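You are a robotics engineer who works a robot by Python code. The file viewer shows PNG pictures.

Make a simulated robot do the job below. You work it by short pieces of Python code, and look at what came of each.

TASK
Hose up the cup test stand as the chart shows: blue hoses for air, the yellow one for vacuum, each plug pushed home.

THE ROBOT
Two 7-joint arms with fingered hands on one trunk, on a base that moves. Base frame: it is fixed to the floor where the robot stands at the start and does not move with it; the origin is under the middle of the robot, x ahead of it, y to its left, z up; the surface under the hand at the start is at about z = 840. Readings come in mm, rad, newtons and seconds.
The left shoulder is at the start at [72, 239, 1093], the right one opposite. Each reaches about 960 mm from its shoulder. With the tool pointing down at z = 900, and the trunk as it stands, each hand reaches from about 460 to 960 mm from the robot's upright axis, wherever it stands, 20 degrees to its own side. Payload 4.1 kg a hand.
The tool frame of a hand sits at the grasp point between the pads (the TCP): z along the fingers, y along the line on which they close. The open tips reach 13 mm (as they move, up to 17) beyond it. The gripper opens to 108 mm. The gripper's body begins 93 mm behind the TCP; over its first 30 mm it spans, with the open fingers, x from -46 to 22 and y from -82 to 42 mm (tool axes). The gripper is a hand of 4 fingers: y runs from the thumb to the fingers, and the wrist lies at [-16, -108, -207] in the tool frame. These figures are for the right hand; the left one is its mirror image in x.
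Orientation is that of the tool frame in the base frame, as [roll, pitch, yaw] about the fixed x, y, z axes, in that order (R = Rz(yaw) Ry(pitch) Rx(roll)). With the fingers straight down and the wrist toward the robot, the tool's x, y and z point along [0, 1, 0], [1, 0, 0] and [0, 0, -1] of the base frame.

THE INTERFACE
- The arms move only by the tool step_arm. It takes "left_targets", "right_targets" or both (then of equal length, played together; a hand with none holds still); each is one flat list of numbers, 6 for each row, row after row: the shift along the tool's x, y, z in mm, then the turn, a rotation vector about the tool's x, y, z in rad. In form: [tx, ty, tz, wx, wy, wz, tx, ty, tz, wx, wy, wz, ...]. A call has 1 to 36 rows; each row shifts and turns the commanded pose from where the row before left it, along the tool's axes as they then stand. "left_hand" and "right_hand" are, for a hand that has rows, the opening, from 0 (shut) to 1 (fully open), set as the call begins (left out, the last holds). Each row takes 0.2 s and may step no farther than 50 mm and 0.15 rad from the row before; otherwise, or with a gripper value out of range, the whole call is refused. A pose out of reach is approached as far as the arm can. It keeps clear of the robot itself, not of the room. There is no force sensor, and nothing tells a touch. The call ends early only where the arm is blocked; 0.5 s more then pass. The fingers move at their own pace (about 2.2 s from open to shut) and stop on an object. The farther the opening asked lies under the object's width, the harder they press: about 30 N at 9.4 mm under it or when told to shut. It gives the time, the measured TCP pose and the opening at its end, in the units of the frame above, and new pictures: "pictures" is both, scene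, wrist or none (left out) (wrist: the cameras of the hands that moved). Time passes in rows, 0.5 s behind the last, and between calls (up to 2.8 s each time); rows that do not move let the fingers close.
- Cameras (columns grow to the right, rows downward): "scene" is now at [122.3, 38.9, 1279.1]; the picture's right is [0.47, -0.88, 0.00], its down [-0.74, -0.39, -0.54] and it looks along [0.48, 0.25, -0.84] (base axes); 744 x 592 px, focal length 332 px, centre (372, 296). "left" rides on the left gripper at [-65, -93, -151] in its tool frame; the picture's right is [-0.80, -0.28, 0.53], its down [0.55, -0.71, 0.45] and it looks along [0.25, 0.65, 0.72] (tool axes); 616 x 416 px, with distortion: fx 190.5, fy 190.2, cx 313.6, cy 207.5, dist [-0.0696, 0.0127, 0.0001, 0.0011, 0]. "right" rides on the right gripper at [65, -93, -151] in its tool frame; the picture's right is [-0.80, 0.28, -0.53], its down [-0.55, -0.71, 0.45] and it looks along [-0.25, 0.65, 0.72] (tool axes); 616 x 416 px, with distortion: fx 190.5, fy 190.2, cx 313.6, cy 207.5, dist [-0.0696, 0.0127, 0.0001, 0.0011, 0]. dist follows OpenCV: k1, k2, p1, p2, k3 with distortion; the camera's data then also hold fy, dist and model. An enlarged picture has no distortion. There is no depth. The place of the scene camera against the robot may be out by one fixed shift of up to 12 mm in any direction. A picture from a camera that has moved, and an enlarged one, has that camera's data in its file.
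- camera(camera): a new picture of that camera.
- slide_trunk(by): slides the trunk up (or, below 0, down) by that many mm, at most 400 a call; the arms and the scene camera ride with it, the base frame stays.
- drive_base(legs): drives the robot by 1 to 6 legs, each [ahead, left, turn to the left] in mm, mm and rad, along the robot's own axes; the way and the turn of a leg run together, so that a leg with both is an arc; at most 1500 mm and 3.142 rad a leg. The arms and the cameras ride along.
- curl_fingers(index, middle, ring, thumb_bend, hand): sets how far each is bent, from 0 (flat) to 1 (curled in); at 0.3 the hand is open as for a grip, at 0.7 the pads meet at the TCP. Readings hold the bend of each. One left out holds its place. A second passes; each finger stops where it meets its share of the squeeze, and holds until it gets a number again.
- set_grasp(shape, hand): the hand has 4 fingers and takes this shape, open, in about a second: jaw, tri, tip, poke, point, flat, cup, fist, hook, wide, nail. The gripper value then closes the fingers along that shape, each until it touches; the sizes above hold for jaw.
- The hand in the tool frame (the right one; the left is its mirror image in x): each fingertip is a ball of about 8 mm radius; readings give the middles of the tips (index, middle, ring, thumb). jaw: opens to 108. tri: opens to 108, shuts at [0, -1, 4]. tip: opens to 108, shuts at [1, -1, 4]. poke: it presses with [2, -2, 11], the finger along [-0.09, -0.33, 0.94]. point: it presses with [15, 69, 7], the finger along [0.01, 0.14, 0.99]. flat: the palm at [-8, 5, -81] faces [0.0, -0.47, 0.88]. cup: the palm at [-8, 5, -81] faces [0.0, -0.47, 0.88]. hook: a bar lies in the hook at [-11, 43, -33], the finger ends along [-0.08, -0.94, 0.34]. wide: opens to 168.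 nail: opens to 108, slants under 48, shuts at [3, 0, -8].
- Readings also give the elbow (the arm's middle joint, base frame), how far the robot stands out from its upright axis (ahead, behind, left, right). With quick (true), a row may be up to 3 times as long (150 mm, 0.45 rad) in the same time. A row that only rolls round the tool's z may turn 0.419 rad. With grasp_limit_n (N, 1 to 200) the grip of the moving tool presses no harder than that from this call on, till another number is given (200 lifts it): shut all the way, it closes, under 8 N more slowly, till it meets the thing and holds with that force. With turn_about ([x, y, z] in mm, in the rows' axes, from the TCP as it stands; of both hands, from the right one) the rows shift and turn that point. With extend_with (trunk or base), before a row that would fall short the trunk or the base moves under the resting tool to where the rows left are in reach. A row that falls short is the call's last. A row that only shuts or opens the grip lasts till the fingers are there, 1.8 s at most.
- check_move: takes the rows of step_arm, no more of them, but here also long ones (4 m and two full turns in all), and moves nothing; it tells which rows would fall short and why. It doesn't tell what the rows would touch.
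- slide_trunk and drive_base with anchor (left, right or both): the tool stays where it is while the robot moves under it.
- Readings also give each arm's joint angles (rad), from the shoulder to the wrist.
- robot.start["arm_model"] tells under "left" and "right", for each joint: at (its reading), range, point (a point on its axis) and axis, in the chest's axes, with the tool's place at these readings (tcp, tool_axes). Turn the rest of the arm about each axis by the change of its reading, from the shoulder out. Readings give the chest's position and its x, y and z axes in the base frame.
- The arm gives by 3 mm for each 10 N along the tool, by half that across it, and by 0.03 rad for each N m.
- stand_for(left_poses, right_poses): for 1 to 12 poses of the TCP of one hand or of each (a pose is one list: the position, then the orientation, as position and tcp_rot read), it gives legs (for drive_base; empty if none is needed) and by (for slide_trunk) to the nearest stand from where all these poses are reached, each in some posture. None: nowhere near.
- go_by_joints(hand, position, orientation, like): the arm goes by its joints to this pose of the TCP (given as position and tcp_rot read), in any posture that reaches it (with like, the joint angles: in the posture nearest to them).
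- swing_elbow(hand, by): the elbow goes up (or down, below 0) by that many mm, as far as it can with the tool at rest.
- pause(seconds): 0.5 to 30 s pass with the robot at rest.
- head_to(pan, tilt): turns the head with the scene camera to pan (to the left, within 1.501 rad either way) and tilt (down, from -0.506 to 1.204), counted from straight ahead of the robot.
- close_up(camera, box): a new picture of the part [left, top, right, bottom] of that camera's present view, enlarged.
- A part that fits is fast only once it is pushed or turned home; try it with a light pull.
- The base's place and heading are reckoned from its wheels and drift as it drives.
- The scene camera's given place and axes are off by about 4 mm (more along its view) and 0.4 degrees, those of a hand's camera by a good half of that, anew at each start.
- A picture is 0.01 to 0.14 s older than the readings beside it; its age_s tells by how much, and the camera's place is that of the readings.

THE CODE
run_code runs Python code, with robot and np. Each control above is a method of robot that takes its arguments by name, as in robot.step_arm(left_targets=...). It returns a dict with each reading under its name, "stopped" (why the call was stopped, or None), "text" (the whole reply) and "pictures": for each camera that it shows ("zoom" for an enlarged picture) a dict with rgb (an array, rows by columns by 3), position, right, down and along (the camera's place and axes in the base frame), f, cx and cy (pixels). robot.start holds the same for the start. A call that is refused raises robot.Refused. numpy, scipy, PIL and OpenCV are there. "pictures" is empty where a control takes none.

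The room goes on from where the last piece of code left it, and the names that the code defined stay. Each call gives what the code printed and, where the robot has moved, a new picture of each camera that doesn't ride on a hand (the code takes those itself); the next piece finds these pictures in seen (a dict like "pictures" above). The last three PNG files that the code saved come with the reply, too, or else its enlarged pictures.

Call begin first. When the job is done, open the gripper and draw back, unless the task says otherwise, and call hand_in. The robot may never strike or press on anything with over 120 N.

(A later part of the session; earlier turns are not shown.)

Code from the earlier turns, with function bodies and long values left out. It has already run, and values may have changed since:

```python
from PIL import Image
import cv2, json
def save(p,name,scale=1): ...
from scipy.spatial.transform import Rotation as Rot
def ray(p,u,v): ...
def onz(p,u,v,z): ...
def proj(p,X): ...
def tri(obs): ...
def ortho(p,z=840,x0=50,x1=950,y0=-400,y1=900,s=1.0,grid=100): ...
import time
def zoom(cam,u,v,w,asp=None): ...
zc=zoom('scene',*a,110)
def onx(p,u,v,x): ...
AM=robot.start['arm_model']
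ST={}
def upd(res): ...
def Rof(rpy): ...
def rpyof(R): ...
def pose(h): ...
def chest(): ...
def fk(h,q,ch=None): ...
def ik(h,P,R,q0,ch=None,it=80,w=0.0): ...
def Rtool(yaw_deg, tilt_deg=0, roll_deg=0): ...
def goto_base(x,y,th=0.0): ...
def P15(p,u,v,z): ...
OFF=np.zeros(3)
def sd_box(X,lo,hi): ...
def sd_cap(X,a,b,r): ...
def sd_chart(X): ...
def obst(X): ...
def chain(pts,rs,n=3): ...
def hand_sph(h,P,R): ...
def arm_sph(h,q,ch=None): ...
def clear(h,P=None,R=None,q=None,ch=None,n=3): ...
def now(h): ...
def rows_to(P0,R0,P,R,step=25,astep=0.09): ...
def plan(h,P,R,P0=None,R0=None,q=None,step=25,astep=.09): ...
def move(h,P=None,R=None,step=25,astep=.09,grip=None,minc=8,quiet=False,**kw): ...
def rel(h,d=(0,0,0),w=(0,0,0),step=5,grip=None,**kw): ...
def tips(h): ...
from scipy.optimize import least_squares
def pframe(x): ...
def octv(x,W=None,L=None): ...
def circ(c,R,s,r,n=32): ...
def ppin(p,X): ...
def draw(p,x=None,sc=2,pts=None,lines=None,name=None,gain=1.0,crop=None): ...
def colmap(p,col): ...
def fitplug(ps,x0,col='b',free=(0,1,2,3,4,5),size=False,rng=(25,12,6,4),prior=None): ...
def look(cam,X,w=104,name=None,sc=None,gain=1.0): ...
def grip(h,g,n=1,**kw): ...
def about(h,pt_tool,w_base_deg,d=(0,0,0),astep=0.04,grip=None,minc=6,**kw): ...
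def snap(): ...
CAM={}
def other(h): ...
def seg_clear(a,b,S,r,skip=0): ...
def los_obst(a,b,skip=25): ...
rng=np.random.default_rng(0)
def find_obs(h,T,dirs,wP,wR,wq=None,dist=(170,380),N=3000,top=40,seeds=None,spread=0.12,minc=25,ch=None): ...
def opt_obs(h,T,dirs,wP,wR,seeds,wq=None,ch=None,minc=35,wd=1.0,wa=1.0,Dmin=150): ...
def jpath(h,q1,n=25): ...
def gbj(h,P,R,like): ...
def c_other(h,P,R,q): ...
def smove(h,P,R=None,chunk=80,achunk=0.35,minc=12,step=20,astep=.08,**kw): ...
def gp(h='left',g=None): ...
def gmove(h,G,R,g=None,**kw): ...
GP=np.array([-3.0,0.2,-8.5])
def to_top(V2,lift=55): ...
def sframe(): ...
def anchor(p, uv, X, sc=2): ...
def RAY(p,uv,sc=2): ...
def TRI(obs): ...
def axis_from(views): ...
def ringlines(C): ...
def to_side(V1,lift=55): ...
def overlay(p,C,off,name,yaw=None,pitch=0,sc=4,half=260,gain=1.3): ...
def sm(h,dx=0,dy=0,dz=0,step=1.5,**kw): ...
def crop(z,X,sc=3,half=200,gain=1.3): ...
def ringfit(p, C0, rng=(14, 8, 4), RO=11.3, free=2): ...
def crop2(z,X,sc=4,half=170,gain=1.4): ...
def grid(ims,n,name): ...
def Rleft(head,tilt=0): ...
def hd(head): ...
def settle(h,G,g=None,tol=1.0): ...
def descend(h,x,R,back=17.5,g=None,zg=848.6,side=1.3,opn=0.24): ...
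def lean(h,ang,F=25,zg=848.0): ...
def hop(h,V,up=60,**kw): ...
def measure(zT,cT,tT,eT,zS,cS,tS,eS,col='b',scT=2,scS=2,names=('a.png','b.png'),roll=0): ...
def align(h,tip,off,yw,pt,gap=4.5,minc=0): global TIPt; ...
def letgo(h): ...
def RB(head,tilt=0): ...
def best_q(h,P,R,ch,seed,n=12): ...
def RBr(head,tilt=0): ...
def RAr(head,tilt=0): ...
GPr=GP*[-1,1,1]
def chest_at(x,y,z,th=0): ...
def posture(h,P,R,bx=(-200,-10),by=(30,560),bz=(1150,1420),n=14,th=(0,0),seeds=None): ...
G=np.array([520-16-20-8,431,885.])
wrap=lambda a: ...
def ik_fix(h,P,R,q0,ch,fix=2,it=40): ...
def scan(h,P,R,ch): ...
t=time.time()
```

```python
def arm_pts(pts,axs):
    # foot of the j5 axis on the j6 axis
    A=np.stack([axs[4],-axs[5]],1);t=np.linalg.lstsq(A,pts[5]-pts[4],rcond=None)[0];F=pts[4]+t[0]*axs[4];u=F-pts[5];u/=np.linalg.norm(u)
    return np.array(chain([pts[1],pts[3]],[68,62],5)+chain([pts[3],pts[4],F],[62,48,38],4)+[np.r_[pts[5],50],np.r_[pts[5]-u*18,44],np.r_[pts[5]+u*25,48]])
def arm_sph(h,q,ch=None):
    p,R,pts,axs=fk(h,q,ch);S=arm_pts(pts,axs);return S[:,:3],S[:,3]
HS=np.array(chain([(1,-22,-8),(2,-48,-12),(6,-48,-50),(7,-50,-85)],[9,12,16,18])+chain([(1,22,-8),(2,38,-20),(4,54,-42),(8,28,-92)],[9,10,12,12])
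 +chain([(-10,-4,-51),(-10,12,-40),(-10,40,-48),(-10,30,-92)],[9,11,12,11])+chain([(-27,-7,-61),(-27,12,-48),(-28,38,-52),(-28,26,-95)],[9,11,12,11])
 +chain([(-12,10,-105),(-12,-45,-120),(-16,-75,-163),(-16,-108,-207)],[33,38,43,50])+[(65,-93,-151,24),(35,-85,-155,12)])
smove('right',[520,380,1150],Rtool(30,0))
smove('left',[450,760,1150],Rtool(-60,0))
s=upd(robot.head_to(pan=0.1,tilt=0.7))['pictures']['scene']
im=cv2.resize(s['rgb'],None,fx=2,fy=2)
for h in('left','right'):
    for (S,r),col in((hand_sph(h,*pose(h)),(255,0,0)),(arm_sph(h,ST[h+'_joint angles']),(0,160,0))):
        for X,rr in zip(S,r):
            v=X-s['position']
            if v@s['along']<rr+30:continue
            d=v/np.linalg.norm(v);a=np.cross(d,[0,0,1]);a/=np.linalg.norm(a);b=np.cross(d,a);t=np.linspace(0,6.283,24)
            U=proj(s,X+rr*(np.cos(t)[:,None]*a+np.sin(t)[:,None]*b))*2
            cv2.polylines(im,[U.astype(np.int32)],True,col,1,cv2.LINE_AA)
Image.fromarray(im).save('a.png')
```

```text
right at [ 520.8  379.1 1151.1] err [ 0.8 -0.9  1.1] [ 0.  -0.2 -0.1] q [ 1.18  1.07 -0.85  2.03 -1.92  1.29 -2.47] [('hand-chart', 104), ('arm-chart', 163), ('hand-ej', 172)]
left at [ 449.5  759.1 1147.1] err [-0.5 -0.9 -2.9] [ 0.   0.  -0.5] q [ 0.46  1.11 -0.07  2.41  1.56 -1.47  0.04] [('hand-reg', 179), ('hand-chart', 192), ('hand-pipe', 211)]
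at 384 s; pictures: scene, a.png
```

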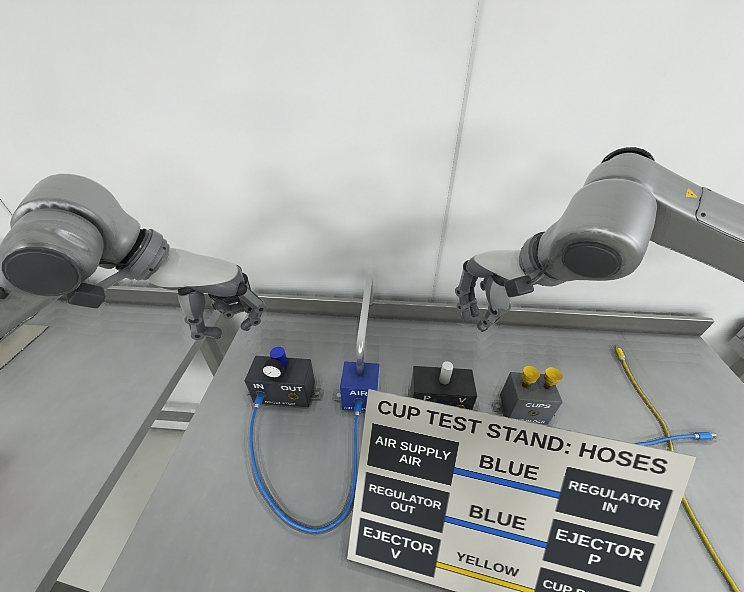

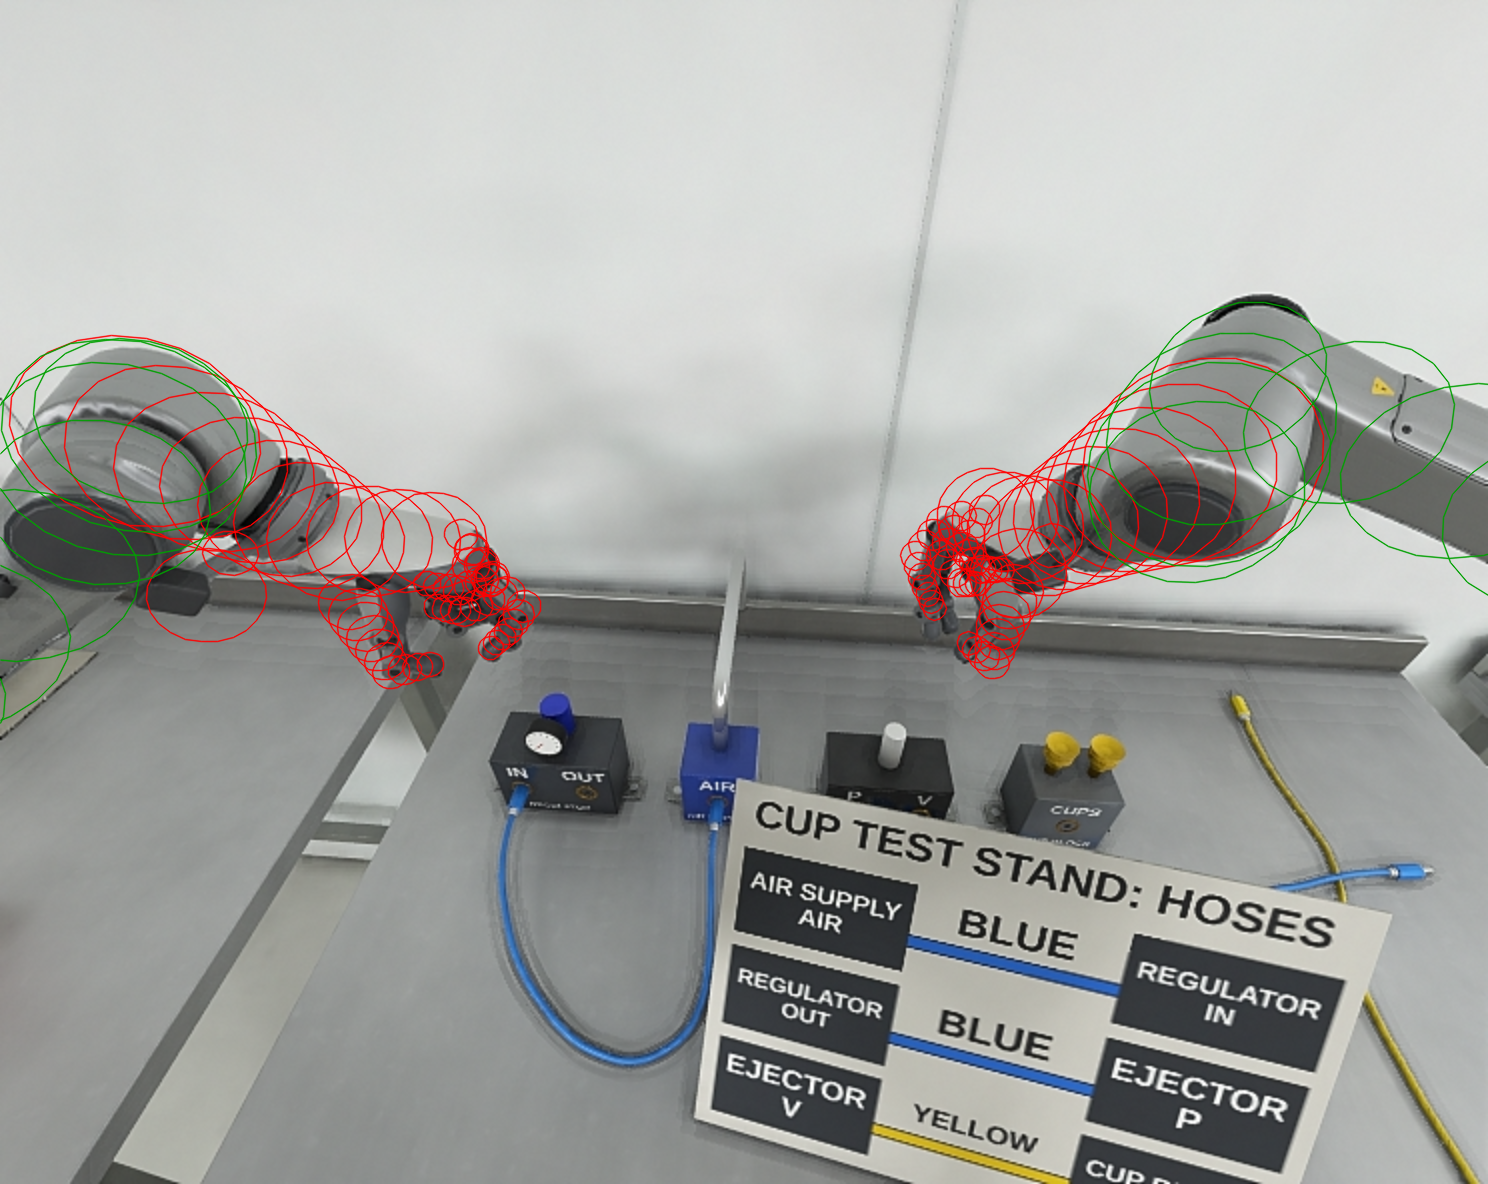

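```python
def scan(h,P,R,ch):
    lim=np.array(AM[h]['range']);out=[]
    for sg in (1,-1):
        q=np.array([.8,.7,-.4,1.6,1.5*sg,-1.2*sg,0.])
        for q3 in np.arange(-.2,-2.5,-.2):
            q[2]=q3;q1,e=ik_fix(h,P,R,q,ch)
            if e>2e-3:continue
            q=q1;qq=wrap(q);m=np.minimum(qq-lim[:,0],lim[:,1]-qq).min()
            if m>0.08:
                S,r=arm_sph(h,qq,ch);out.append((int((sd_chart(S-OFF)-r).min()),round(float(m),2),qq.round(2).tolist()))
    out.sort(key=lambda t:-t[0]-40*min(t[1],.3));return out
for nm,h,R,g in(('leftB','left',RB(1,0),GP),('rightB','right',RBr(1,0),GPr),('rightA20','right',RAr(1,20),GPr),('leftA15','left',Rleft(1,15),GP)):
    P=G-R@g;print(nm,clear(h,P,R))
    for by in (30,150,270,400,540):
        for bz in(1300,1420):
            o=scan(h,P,R,chest_at(-20,by,bz));print('  ',by,bz,o[:2])
```

```text
leftB [('hand-ej', 21), ('hand-chart', 34), ('hand-gus', 39)]
   30 1300 [(29, 0.33, [0.98, 1.15, -1.4, 1.8, -2.2, 1.68, -0.59]), (28, 0.42, [1.12, 1.14, -1.6, 1.79, -2.12, 1.59, -0.53])]
   30 1420 [(29, 0.38, [0.69, 0.96, -1.2, 1.56, -2.46, 1.62, -0.69]), (29, 0.47, [0.81, 0.97, -1.4, 1.55, -2.36, 1.54, -0.6])]
   150 1300 [(25, 0.41, [1.32, 0.86, -1.8, 1.77, -1.95, 1.6, -0.27]), (25, 0.28, [1.18, 0.89, -1.6, 1.78, -2.05, 1.73, -0.33])]
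   150 1420 [(27, 0.29, [0.86, 0.75, -1.4, 1.54, -2.35, 1.72, -0.46]), (26, 0.4, [0.99, 0.74, -1.6, 1.52, -2.22, 1.61, -0.37])]
   270 1300 [(24, 0.36, [1.39, 0.57, -1.8, 1.64, -1.81, 1.65, -0.14]), (23, 0.53, [1.52, 0.52, -2.0, 1.63, -1.68, 1.48, -0.11])]
   270 1420 [(25, 0.3, [1.04, 0.48, -1.6, 1.4, -2.15, 1.7, -0.28]), (24, 0.44, [1.17, 0.45, -1.8, 1.38, -1.99, 1.57, -0.21])]
   400 1300 [(24, 0.37, [1.73, 0.13, -2.2, 1.38, -1.29, 1.32, -0.14]), (23, 0.33, [1.46, 0.26, -1.8, 1.38, -1.67, 1.67, -0.11])]
   400 1420 [(24, 0.4, [1.22, 0.14, -1.8, 1.1, -1.88, 1.61, -0.21]), (24, 0.49, [1.33, 0.09, -2.0, 1.09, -1.67, 1.47, -0.18])]
   540 1300 [(24, 0.29, [1.51, -0.11, -1.8, 0.92, -1.56, 1.71, -0.23]), (25, 0.26, [1.62, -0.14, -2.0, 0.92, -1.32, 1.58, -0.25])]
   540 1420 [(27, 0.14, [1.1, -0.26, -1.4, 0.55, -2.27, 1.76, -0.45]), (26, 0.13, [1.17, -0.27, -1.6, 0.53, -2.04, 1.7, -0.42])]
rightB [('hand-chart', 2), ('hand-pipe', 21), ('hand-ej', 26)]
   30 1300 []
   30 1420 []
   150 1300 []
   150 1420 []
   270 1300 [(-4, 0.15, [1.43, -0.25, -1.6, 0.68, -1.81, 1.83, -0.36]), (-4, 0.14, [1.52, -0.26, -1.8, 0.68, -1.56, 1.74, -0.35])]
   270 1420 []
   400 1300 [(-6, 0.32, [1.49, 0.11, -1.8, 1.23, -1.64, 1.69, -0.16]), (-6, 0.46, [1.62, 0.06, -2.0, 1.22, -1.43, 1.52, -0.16])]
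   400 1420 [(-5, 0.38, [1.24, -0.02, -1.8, 0.92, -1.86, 1.62, -0.27]), (-5, 0.29, [1.43, -0.11, -2.2, 0.91, -1.41, 1.38, -0.26])]
   540 1300 [(-7, 0.34, [1.41, 0.45, -1.8, 1.57, -1.78, 1.66, -0.13]), (-7, 0.52, [1.56, 0.4, -2.0, 1.56, -1.63, 1.49, -0.11])]
   540 1420 [(-5, 0.28, [1.07, 0.37, -1.6, 1.32, -2.15, 1.73, -0.28]), (-6, 0.42, [1.19, 0.34, -1.8, 1.31, -1.97, 1.59, -0.21])]
rightA20 [('hand-chart', 6), ('hand-ej', 16), ('hand-gus', 48)]
   30 1300 [(-5, 0.1, [1.56, -0.3, -2.0, 1.05, 0.85, -0.38, 0.7]), (-13, 0.12, [1.42, -0.28, -1.8, 1.05, 0.83, -0.53, 0.45])]
   30 1420 []
   150 1300 [(7, 0.44, [1.52, 0.04, -2.0, 1.49, 0.42, -0.48, 0.98]), (7, 0.33, [1.73, -0.07, -2.0, 1.21, -2.02, 0.27, -2.66])]
   150 1420 [(7, 0.28, [1.32, -0.12, -2.2, 1.11, 0.12, -0.29, 1.26]), (3, 0.33, [1.19, -0.07, -2.0, 1.16, 0.33, -0.4, 0.8])]
   270 1300 [(7, 0.57, [1.43, 0.34, -2.0, 1.78, 0.22, -0.54, 0.96]), (7, 0.29, [1.71, 0.19, -2.0, 1.62, -2.58, 0.38, -2.2])]
   270 1420 [(7, 0.57, [1.15, 0.24, -2.0, 1.47, 0.08, -0.43, 0.9]), (6, 0.37, [1.31, 0.18, -2.2, 1.41, -0.21, -0.36, 1.41])]
   400 1300 [(7, 0.53, [1.31, 0.67, -2.0, 1.99, 0.1, -0.49, 0.84]), (7, 0.37, [1.48, 0.6, -2.2, 1.92, -0.22, -0.41, 1.31])]
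   400 1420 [(7, 0.57, [1.08, 0.55, -2.0, 1.66, -0.14, -0.37, 0.92]), (5, 0.37, [1.25, 0.48, -2.2, 1.58, -0.52, -0.33, 1.51])]
   540 1300 [(6, 0.37, [1.38, 0.95, -2.2, 1.94, -0.6, -0.2, 1.42]), (5, 0.18, [1.47, 0.91, -2.0, 1.93, -2.5, 0.19, -2.82])]
   540 1420 [(5, 0.57, [1.05, 0.83, -2.0, 1.62, -0.88, -0.11, 1.53]), (4, 0.57, [1.05, 0.83, -2.0, 1.62, -0.9, -0.1, 1.55])]
leftA15 [('hand-chart', -9), ('hand-ej', 11), ('hand-gus', 42)]
   30 1300 [(-9, 0.57, [1.0, 1.49, -1.6, 1.89, 2.29, -0.46, -1.68]), (-9, 0.4, [1.16, 1.47, -1.8, 1.87, 2.46, -0.42, -1.81])]
   30 1420 [(-9, 0.8, [0.56, 1.25, -1.2, 1.66, 2.06, -0.53, -1.69]), (-9, 0.62, [0.7, 1.27, -1.4, 1.64, 2.24, -0.46, -1.81])]
   150 1300 [(-9, 0.75, [0.14, 0.8, -0.2, 1.7, -1.75, 1.26, 1.71]), (-9, 0.8, [0.29, 1.08, -0.6, 1.71, -1.5, 0.91, 1.73])]
   150 1420 [(-9, 0.83, [0.09, 0.62, -0.2, 1.44, -1.84, 1.18, 1.43]), (-9, 0.99, [0.14, 0.76, -0.4, 1.44, -1.69, 1.02, 1.46])]
   270 1300 [(-12, 0.61, [0.2, 0.51, -0.2, 1.82, -2.06, 1.4, 1.9]), (-12, 0.57, [1.27, 1.09, -2.0, 1.84, -1.09, 0.09, 1.89])]
   270 1420 [(-9, 0.73, [0.11, 0.39, -0.2, 1.55, -2.13, 1.24, 1.61]), (-9, 0.86, [0.17, 0.54, -0.4, 1.54, -2.0, 1.07, 1.7])]
   400 1300 [(-9, 0.37, [1.45, 0.75, -2.2, 1.94, -0.26, -0.28, 1.32]), (-10, 0.34, [1.54, 0.7, -2.0, 1.85, -2.41, 0.24, -2.67])]
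   400 1420 [(-9, 0.57, [1.07, 0.67, -2.0, 1.7, -0.1, -0.26, 0.91]), (-9, 0.42, [0.13, 0.09, -0.2, 1.56, -2.44, 1.29, 1.68])]
   540 1300 [(-9, 0.57, [1.4, 0.46, -2.0, 1.86, 0.26, -0.48, 0.94]), (-9, 0.37, [1.57, 0.39, -2.2, 1.78, -0.08, -0.36, 1.45])]
   540 1420 [(-9, 0.57, [1.15, 0.35, -2.0, 1.55, 0.11, -0.38, 0.9]), (-9, 0.37, [1.3, 0.29, -2.2, 1.47, -0.29, -0.28, 1.51])]
at 384 s; pictures: none, as the robot has not moved
```

```python
def opt_obs(h,T,dirs,wP,wR,seeds,wq=None,ch=None,minc=35,wd=1.0,wa=1.0,Dmin=200,show=2):
    w=other(h);WS,Wr=hand_sph(w,wP,wR)
    if wq is None: wq,_=ik(w,wP,wR,ST[w+'_joint angles'],ch)
    AS,Ar=arm_sph(w,wq,ch);OS=np.vstack([WS,AS]);Or=np.r_[Wr,Ar]
    cp,cR=CAM[h];T=np.array(T,float);d0=np.array(dirs,float);d0/=np.linalg.norm(d0);lim=np.array(AM[h]['range'])
    hp=lambda v:np.maximum(v,0)
    def res(q,info=False):
        P,R,pts,axs=fk(h,q,ch);C=P+R@cp;Rc=R@cR;v=Rc.T@(T-C);D=np.linalg.norm(v);d=(C-T)/D
        S,r=hand_sph(h,P,R);S=np.vstack([P,S]);r=np.r_[18,r];A=arm_pts(pts,axs)
        S2=np.vstack([S,A[:,:3]]);r2=np.r_[r,A[:,3]]
        cl=np.array([(dd-r2).min() for dd in obst(S2).values()])
        c2=(np.linalg.norm(S2[:,None]-OS[None],axis=2)-r2[:,None]-Or[None]).min()
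        own=seg_clear(C,T,S[:-2],r[:-2]);lw=seg_clear(T,C,OS,Or);lo=los_obst(T,C,60)
        ax=np.arctan2(v[0],v[2]);ay=np.arctan2(v[1],v[2]);m=np.minimum(q-lim[:,0],lim[:,1]-q)
        if info:return dict(P=P,R=R,q=q,d=d,D=D,cl=int(cl.min()),c2=int(c2),own=int(own),lw=int(lw),lo=int(lo),px=np.degrees([ax,ay]).round())
        return np.r_[(d-d0)*8*wa,wd*hp(D-Dmin)/200,hp(minc-cl)/4,hp(minc+15-c2)/4,hp(22-own)/3,hp(7-lw)/2,hp(3-lo),hp(abs(ax)-.85)*20,hp(abs(ay)-.62)*20,hp(.25-m)*20,hp(.6-q[3])*10,hp(.35-abs(q[5]))*5]
    out=[]
    for s in seeds:
        r=least_squares(res,np.clip(s,lim[:,0]+.05,lim[:,1]-.05),max_nfev=60);o=res(r.x,True);o['cost']=r.cost;out.append(o)
    out.sort(key=lambda o:o['cost'])
    for o in out[:show]:print(round(o['cost'],2),o['P'].round(),'z',o['R'][:,2].round(2),'y',o['R'][:,1].round(2),'q',o['q'].round(2),'d',o['d'].round(2),int(o['D']),{k:o[k] for k in('cl','c2','own','lw','lo','px')})
    return out
ch=chest_at(-20,200,1380);R=RB(1,0);wP=G-R@GP;wq=np.array(scan('left',wP,R,ch)[0][2]);print(wq)
sd=[[1.1,.6,-1,1.7,-2.3,1.3,-2.5],[.8,1,-.85,1.9,-2.2,1,-2.7],[1.1,.9,-1.5,2,1.8,.35,-1.2],[1.1,.5,-1.2,1.7,.7,-1.6,.5],[1.2,.5,-1.5,1.3,.5,-.6,.5],[1.1,.6,-1.1,1.6,-1.9,1.7,-1.4],[1.5,.3,-1.5,1.2,-2.5,1.1,-.8]]
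T=np.array([516,431,885.])
print('side');o=opt_obs('right',T,[-.22,-.88,.42],wP,R,sd,wq=wq,ch=ch,show=4)
print('top');o=opt_obs('right',T,[-.07,.15,.98],wP,R,sd,wq=wq,ch=ch,show=4)
```

```text
[ 1.07  0.68 -1.6   1.58 -2.14  1.7  -0.3 ]
side
0.29 [ 588.  240. 1051.] z [ 0.6   0.61 -0.52] y [0.05 0.62 0.78] q [ 0.93  0.79 -1.47  1.94  1.88  0.51 -1.16] d [-0.21 -0.88  0.42] 351 {'cl': 34, 'c2': 49, 'own': 39, 'lw': 10, 'lo': 13, 'px': array([-47.,   0.])}
0.47 [530.  94. 893.] z [-0.05  0.23 -0.97] y [0.94 0.34 0.03] q [ 0.56  0.8  -0.92  1.72 -2.43  0.77 -2.44] d [-0.22 -0.88  0.42] 393 {'cl': 34, 'c2': 164, 'own': 39, 'lw': 9, 'lo': 14, 'px': array([-49., -36.])}
0.49 [536.  92. 893.] z [-0.06  0.23 -0.97] y [0.93 0.37 0.03] q [ 0.54  0.79 -0.88  1.68 -2.37  0.76 -2.55] d [-0.21 -0.88  0.42] 396 {'cl': 34, 'c2': 168, 'own': 39, 'lw': 11, 'lo': 13, 'px': array([-48., -36.])}
0.61 [384. 126. 893.] z [-0.65 -0.11 -0.76] y [ 0.14  0.95 -0.26] q [ 1.09  0.73 -1.64  1.77  1.93 -0.81 -0.21] d [-0.23 -0.87  0.45] 416 {'cl': 34, 'c2': 131, 'own': 29, 'lw': 9, 'lo': 14, 'px': array([ 27., -36.])}
top
1.72 [ 612.  438. 1186.] z [ 0.13  0.37 -0.92] y [ 0.87 -0.48 -0.07] q [ 1.73  0.13 -1.38  1.18 -2.11  1.39 -1.02] d [0.05 0.1  0.99] 474 {'cl': 178, 'c2': 49, 'own': 21, 'lw': 8, 'lo': 17, 'px': array([-4., 37.])}
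2.31 [ 573.  311. 1180.] z [-0.47 -0.64 -0.61] y [ 0.57  0.3  -0.76] q [ 2.06 -0.09 -2.11  0.87  2.41 -1.43  0.32] d [ 0.07 -0.02  1.  ] 445 {'cl': 166, 'c2': 49, 'own': 39, 'lw': 6, 'lo': 17, 'px': array([-23., -24.])}
21.5 [ 633.  153. 1130.] z [ 0.06  0.24 -0.97] y [0.87 0.47 0.17] q [ 0.94  0.79 -0.78  1.7  -2.12  0.99 -2.62] d [-0.01 -0.62  0.79] 492 {'cl': 151, 'c2': 164, 'own': 39, 'lw': 5, 'lo': 5, 'px': array([-48.,   7.])}
22.05 [ 596.  339. 1189.] z [ 0.44  0.58 -0.68] y [-0.36  0.81  0.46] q [ 1.55  0.72 -1.64  1.9   1.94  0.1  -0.99] d [-0.01 -0.62  0.78] 418 {'cl': 167, 'c2': 66, 'own': 39, 'lw': 6, 'lo': 5, 'px': array([-50.,   8.])}
at 384 s; pictures: none, as the robot has not moved
```

```python
smove('right',[450,150,1250],Rtool(0,0))
smove('left',[480,720,1250],Rtool(0,0))
upd(robot.slide_trunk(by=80));print(ST['chest position'],now('left'),now('right'),ST['left_elbow'],ST['right_elbow'])
goto_base(-30,50)
s7=upd(robot.head_to(pan=0.0,tilt=0.95))['pictures']['scene']
Image.fromarray(ortho(s7,z=845,y0=-400,y1=700)).save('o1.png')
a=proj(s7,[525,200,885])[0];zc=zoom('scene',*a,100);save(zc,'a.png',1.5)
print(ST['left_joint angles'],ST['right_joint angles'])
```

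```text
right at [ 448.2  149.3 1250.6] err [-1.8 -0.7  0.6] [-0.2 -0.1 -0.2] q [ 0.96  1.79 -0.59  2.15 -1.61  1.23 -2.38] [('hand-chart', 156), ('hand-gus', 238), ('hand-cup', 286)]
Traceback (most recent call last):
  File "code71", line 3, in <module>
    smove('left',[480,720,1250],Rtool(0,0))
    ~~~~~^^^^^^^^^^^^^^^^^^^^^^^^^^^^^^^^^^
  File "code34", line 14, in smove
    if np.linalg.norm(pose(h)[0]-Pi)>10:raise Exception(f'fell short {pose(h)[0]} {Pi} {ST[h+"_joint angles"]}')
                                        ^^^^^^^^^^^^^^^^^^^^^^^^^^^^^^^^^^^^^^^^^^^^^^^^^^^^^^^^^^^^^^^^^^^^^^^^
Exception: fell short [ 467.7  735.5 1208.3] [ 472.05  729.5  1224.75] [0.682, 0.789, -0.044, 2.52, 1.189, -2.007, 0.703]
at 393 s; pictures: scene
```

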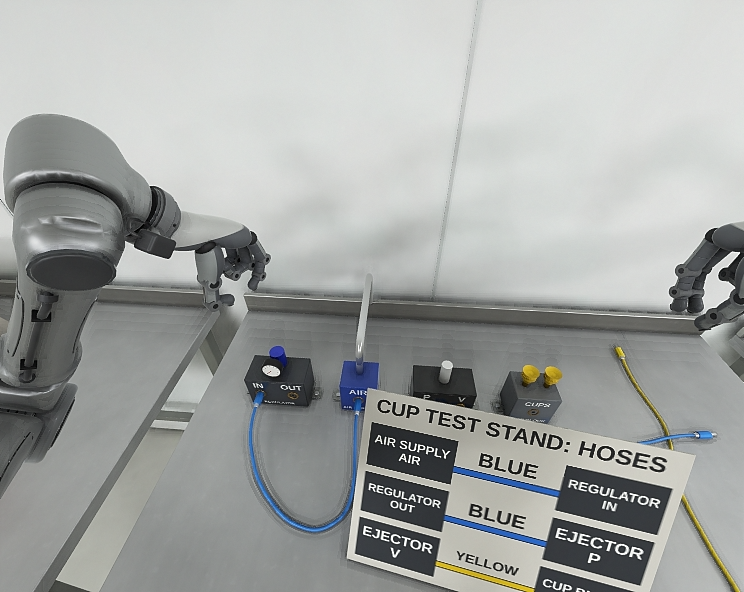

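```python
upd(robot.slide_trunk(by=80));print(ST['chest position'],ST['left_elbow'])
Pt=np.array([560,680,1330.]);Rt=Rtool(0,0)
o=scan('left',Pt,Rt,chest())
o=[t for t in o if t[2][5]>0];print(o)
qt=[t for t in o if abs(t[2][2]+1.2)<.05][0][2];print(qt,jpath('left',qt))
gbj('left',Pt,Rt,qt)
print(ST['left_elbow'],ST['right_elbow'],now('right'))
```

```text
[-29.0, 496.9, 1390.1] [290.5, 975.8, 1215.0]
[(406, 0.41, [1.35, 1.13, -0.8, 1.91, -1.92, 1.6, -2.14]), (406, 0.53, [1.48, 1.19, -1.0, 1.91, -1.86, 1.48, -2.09]), (406, 0.61, [1.62, 1.23, -1.2, 1.91, -1.8, 1.37, -2.06]), (406, 0.61, [1.77, 1.25, -1.4, 1.91, -1.75, 1.26, -2.04]), (406, 0.61, [1.91, 1.26, -1.6, 1.91, -1.7, 1.16, -2.02]), (406, 0.61, [2.06, 1.24, -1.8, 1.9, -1.66, 1.06, -2.01]), (406, 0.57, [2.2, 1.21, -2.0, 1.9, -1.6, 0.95, -2.0]), (406, 0.37, [2.34, 1.16, -2.2, 1.9, -1.54, 0.82, -2.0]), (406, 0.27, [1.23, 1.03, -0.6, 1.91, -2.01, 1.74, -2.2]), (406, 0.17, [2.46, 1.08, -2.4, 1.89, -1.45, 0.68, -2.02]), (389, 0.11, [1.13, 0.9, -0.4, 1.92, -2.13, 1.89, -2.29])]
[1.62, 1.23, -1.2, 1.91, -1.8, 1.37, -2.06] ([('hand-wall', 220), ('hand-chart', 261), ('hand-pipe', 306)], 209)
left [ 559.6  680.5 1330.7] [1.588, 1.222, -1.152, 1.922, -1.822, 1.398, -2.053] [('hand-wall', 219), ('hand-chart', 286), ('arm-wall', 312)]
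[313.2, 997.8, 1518.0] [105.9, -103.9, 1513.1] [('hand-chart', 233), ('hand-gus', 313), ('hand-wall', 329)]
at 399 s; pictures: scene
```

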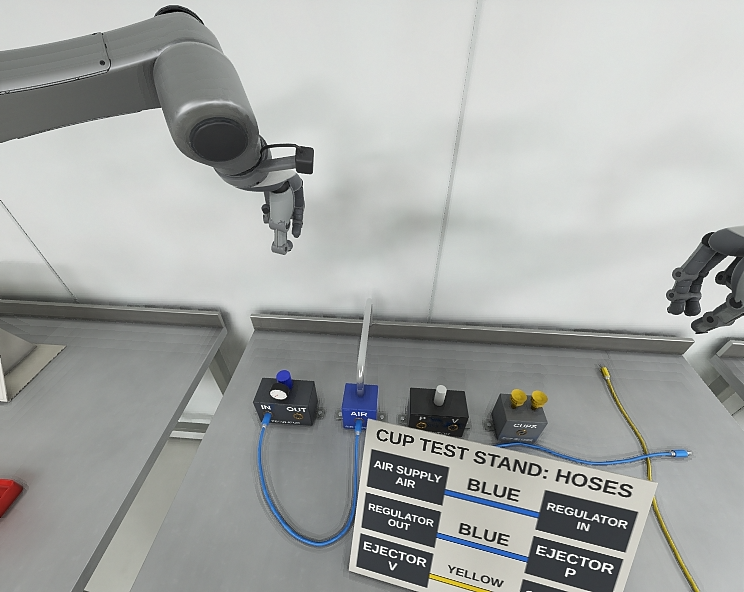

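```python
goto_base(-40,60)
s7=upd(robot.head_to(pan=0.0,tilt=0.95))['pictures']['scene']
Image.fromarray(ortho(s7,z=845,y0=-400,y1=700)).save('o1.png')
a=proj(s7,[525,200,885])[0];zc=zoom('scene',*a,100);save(zc,'a.png',1.5)
```

```text
base [-39.6, 56.8, 0.007]
at 404 s; pictures: scene, o1.png, a.png
```

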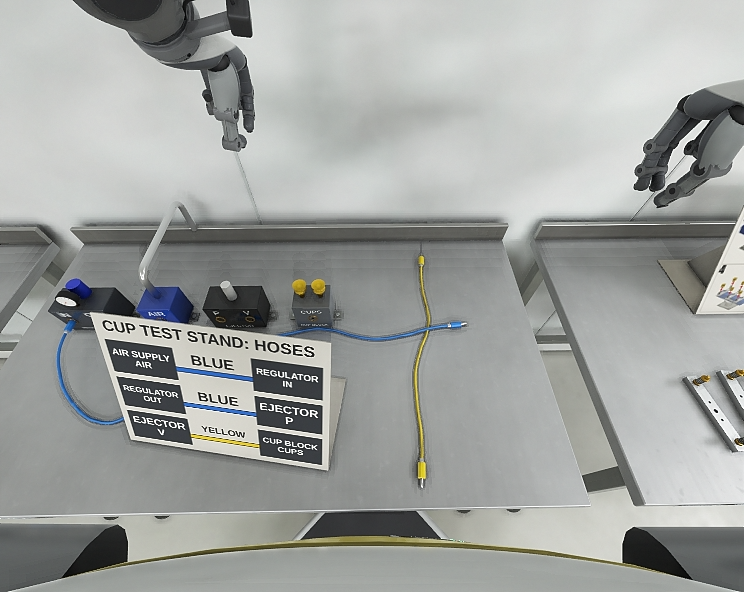

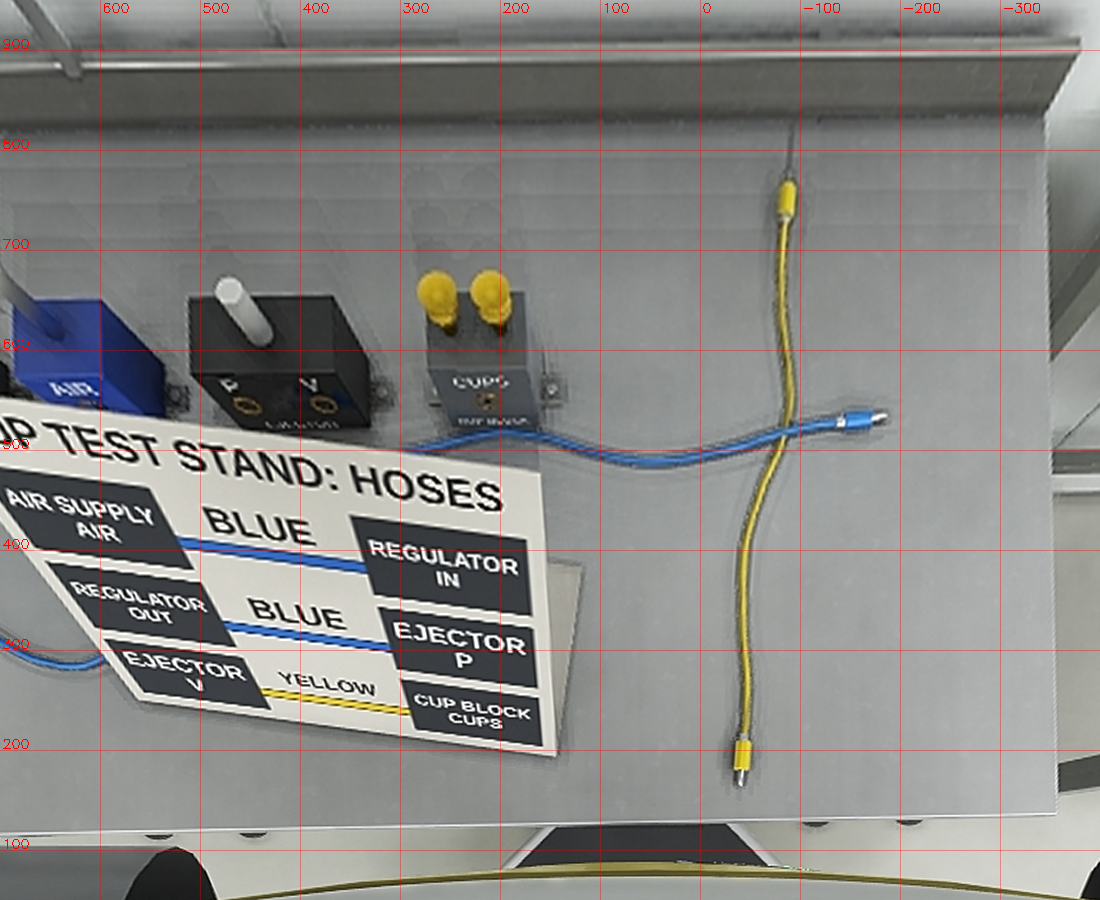

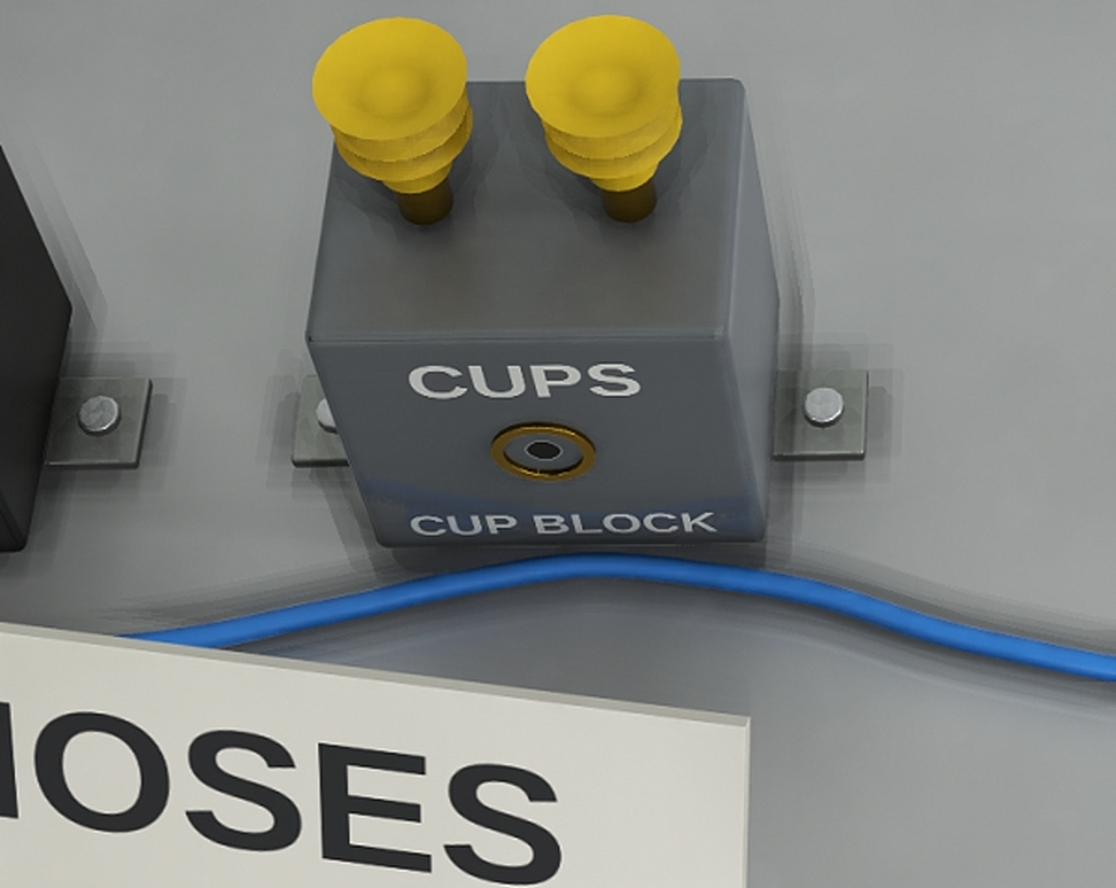

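```python
print('CUPS',P15(zc,543,450,883),'chartTR',P15(zc,749,717,1101),onz(s7,90,313,1101))
smove('right',[420,-450,1380],Rtool(0,0))
upd(robot.slide_trunk(by=-90));print(ST['chest position'])
R=RB(-83);P0,R0=pose('left');q=None
for P in ([545,-50,1200],[532,-150,1000],[532,-150,841]):
    rows,q,e,w=plan('left',P,R,P0,R0,q);P0,R0=np.array(P,float),R;print(P,q.round(2),round(e,4),w)
smove('left',[545,-50,1200],R);smove('left',[532,-150,1000],R,minc=25);smove('left',[532,-150,915],R,minc=25)
zl=look('left',[532,-160,848],104)
o=fitplug([zl],[533,-172,848,-83,0,0],free=(0,1,3),rng=(60,40,25,12,6,4));o2=fitplug([zl],o[0],free=(0,1,3,5),rng=(6,4));print(o2)
draw(zl,o2[0],name='a.png')
```

```text
CUPS [524.578 203.701 883.   ] chartTR [ 345.224  122.724 1101.   ] [ 400.2    543.453 1101.   ]
right at [ 419.  -448.2 1381.1] err [-1.   1.8  1.1] [0.3 0.3 0. ] q [ 1.52  2.12 -1.34  1.88 -1.27  1.07 -3.01] [('hand-wall', 359), ('arm-chart', 454), ('arm-wall', 487)]
[-38.3, 54.0, 1306.4]
[545, -50, 1200] [ 1.77  0.45 -1.25  1.54 -1.98  1.62 -1.59] 0.0 [('hand-chart', 192), ('hand-wall', 228), ('arm-chart', 233)]
[532, -150, 1000] [ 1.58  0.07 -1.43  1.26 -2.23  1.46 -1.44] 0.0 [('arm-chart', 140), ('arm-gus', 212), ('hand-wall', 235)]
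[532, -150, 841] [ 1.36 -0.08 -1.58  1.01 -2.4   1.26 -1.41] 0.0 [('arm-chart', 45), ('arm-gus', 130), ('arm-table', 153)]
left at [ 545.3  -49.2 1199.9] err [ 0.3  0.8 -0.1] [-0.   0.  -0.6] q [ 1.78  0.46 -1.25  1.56 -1.98  1.62 -1.58] [('hand-wall', 233), ('arm-chart', 234), ('hand-chart', 246)]
left at [ 532.3 -150.1 1000.5] err [ 0.3 -0.1  0.5] [ 0.1 -0.2  0. ] q [ 1.59  0.08 -1.43  1.28 -2.22  1.47 -1.43] [('arm-chart', 143), ('arm-gus', 215), ('hand-wall', 246)]
left at [ 531.4 -149.8  915.6] err [-0.6  0.2  0.6] [-0.1  0.1  0. ] q [ 1.48  0.   -1.53  1.18 -2.31  1.36 -1.39] [('arm-chart', 100), ('arm-gus', 174), ('hand-wall', 222)]
(array([ 534.565, -165.616,  848.   ,  -81.932,    0.   ,    1.324]), np.float64(0.05921815929067476), 95)
at 422 s; pictures: scene, a.png
```

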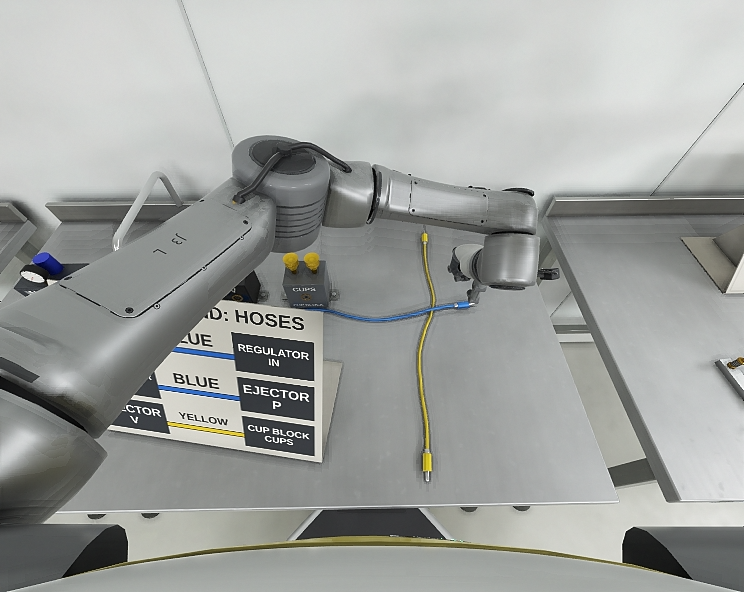

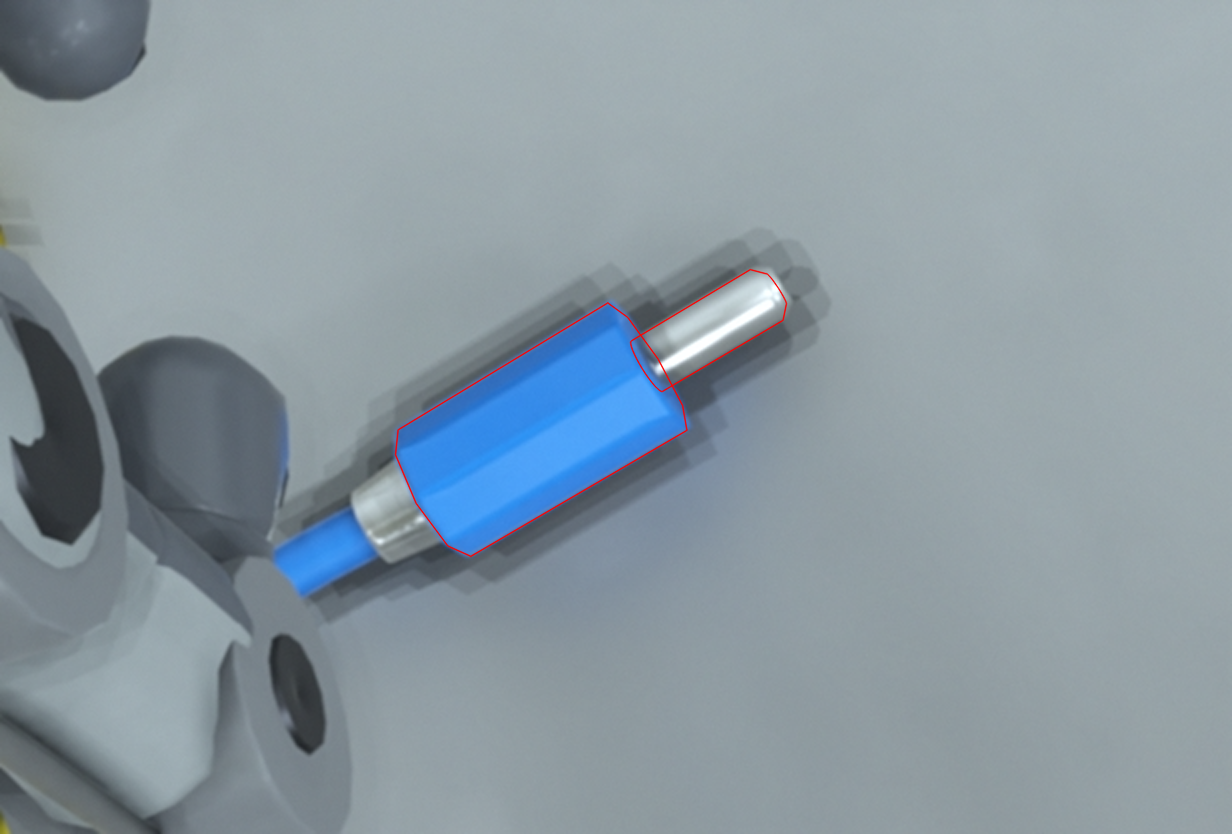

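```python
OFF=np.array([3.,3.,0])
G=descend('left',o2[0],RB(-81.9),back=20.5)
z1=look('left',gp(),name='a.png');zs=look('scene',gp(),70,name='b.png')
```

```text
target [ 530.401 -145.502  848.6  ] at [ 530.486 -144.555  847.598] [-1.7, 21.1, -7.7] [0.0, -21.7, -9.0] [('arm-chart', 36), ('arm-gus', 120), ('arm-table', 153)]
at 426 s; pictures: scene, a.png, b.png
```

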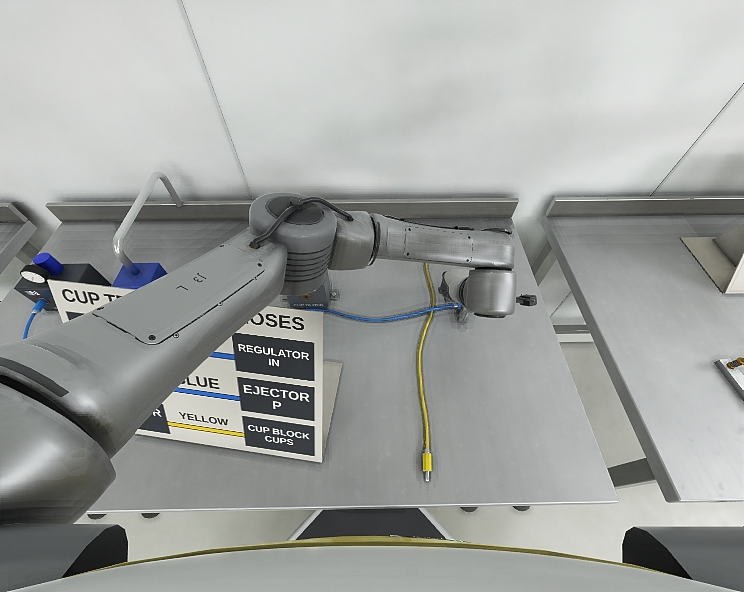

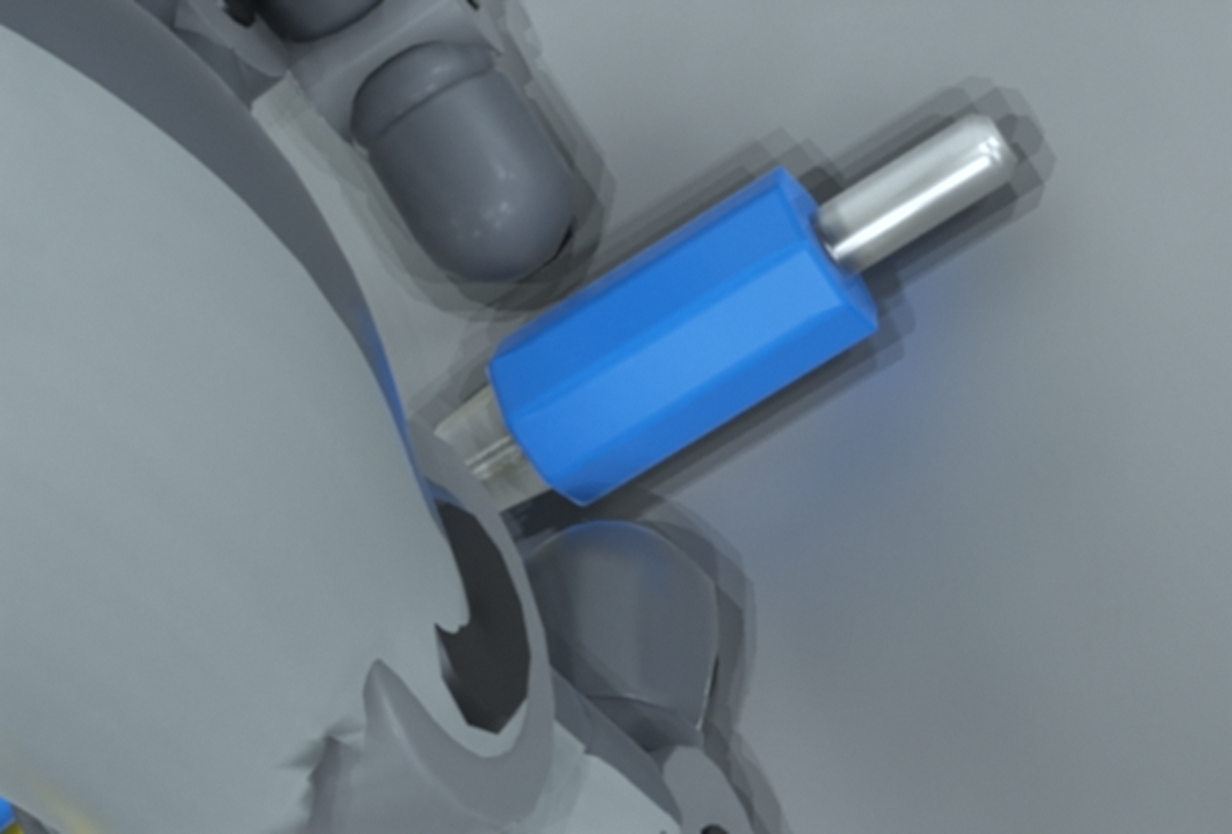

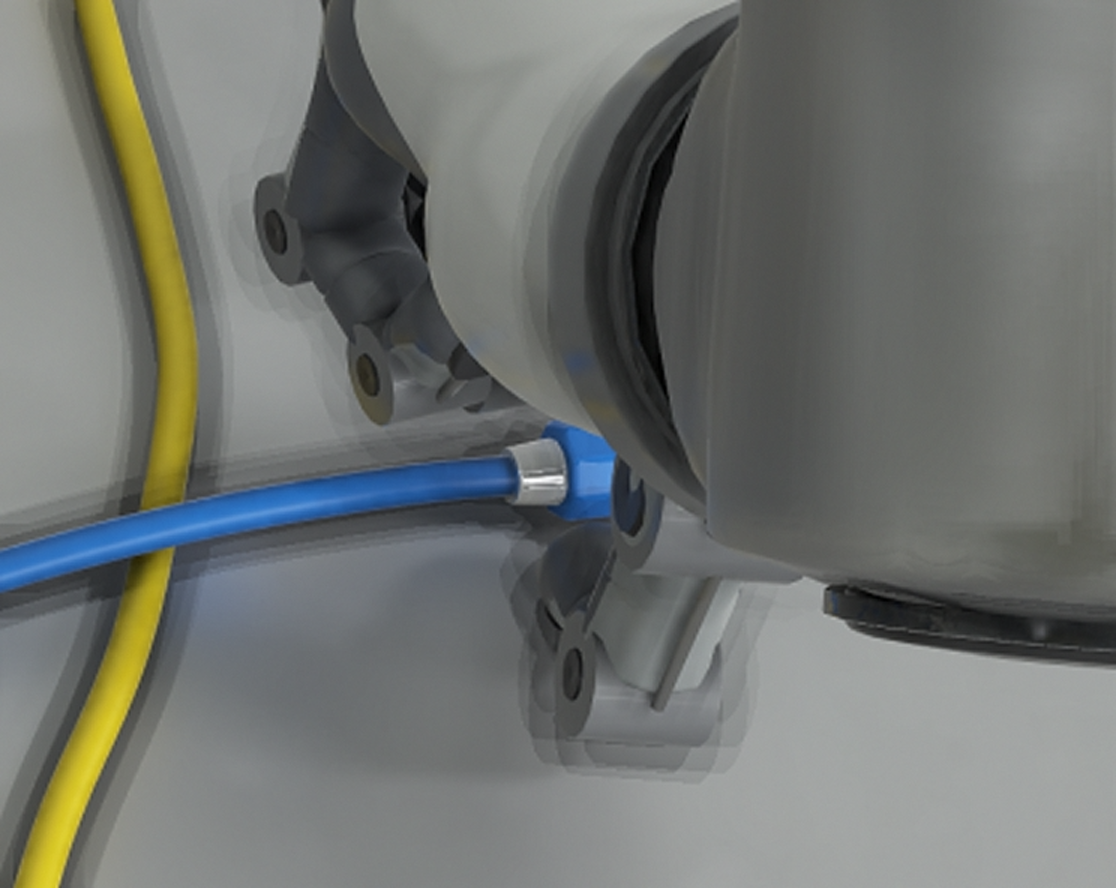

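```python
rel('left',[0,0,1.5]);rel('left',hd(-82)*2.5);rel('left',[0,0,-1.5]);print(gp())
grip('left',0.0,5,grasp_limit_n=5);grip('left',0.0,2)
rel('left',[0,0,12],step=4);grip('left',0.0,1,grasp_limit_n=12);grip('left',0.0,1,grasp_limit_n=22)
z1=look('left',gp(),name='a.png')
```

```text
[ 531.097 -146.954  849.097]
left gap 10.7 [-2.6, 13.1, -8.0] [-1.1, -12.5, -8.6] [ 531.9 -144.3  839.6]
left gap 10.7 [-2.6, 13.1, -8.0] [-1.1, -12.5, -8.6] [ 531.9 -144.2  839.6]
left gap 10.4 [-3.0, 11.8, -7.4] [-2.1, -11.8, -8.3] [ 531.  -146.1  850.4]
left gap 9.6 [-5.1, 11.1, -8.1] [-2.2, -12.4, -10.1] [ 530.9 -146.1  850.4]
at 432 s; pictures: scene, a.png
```

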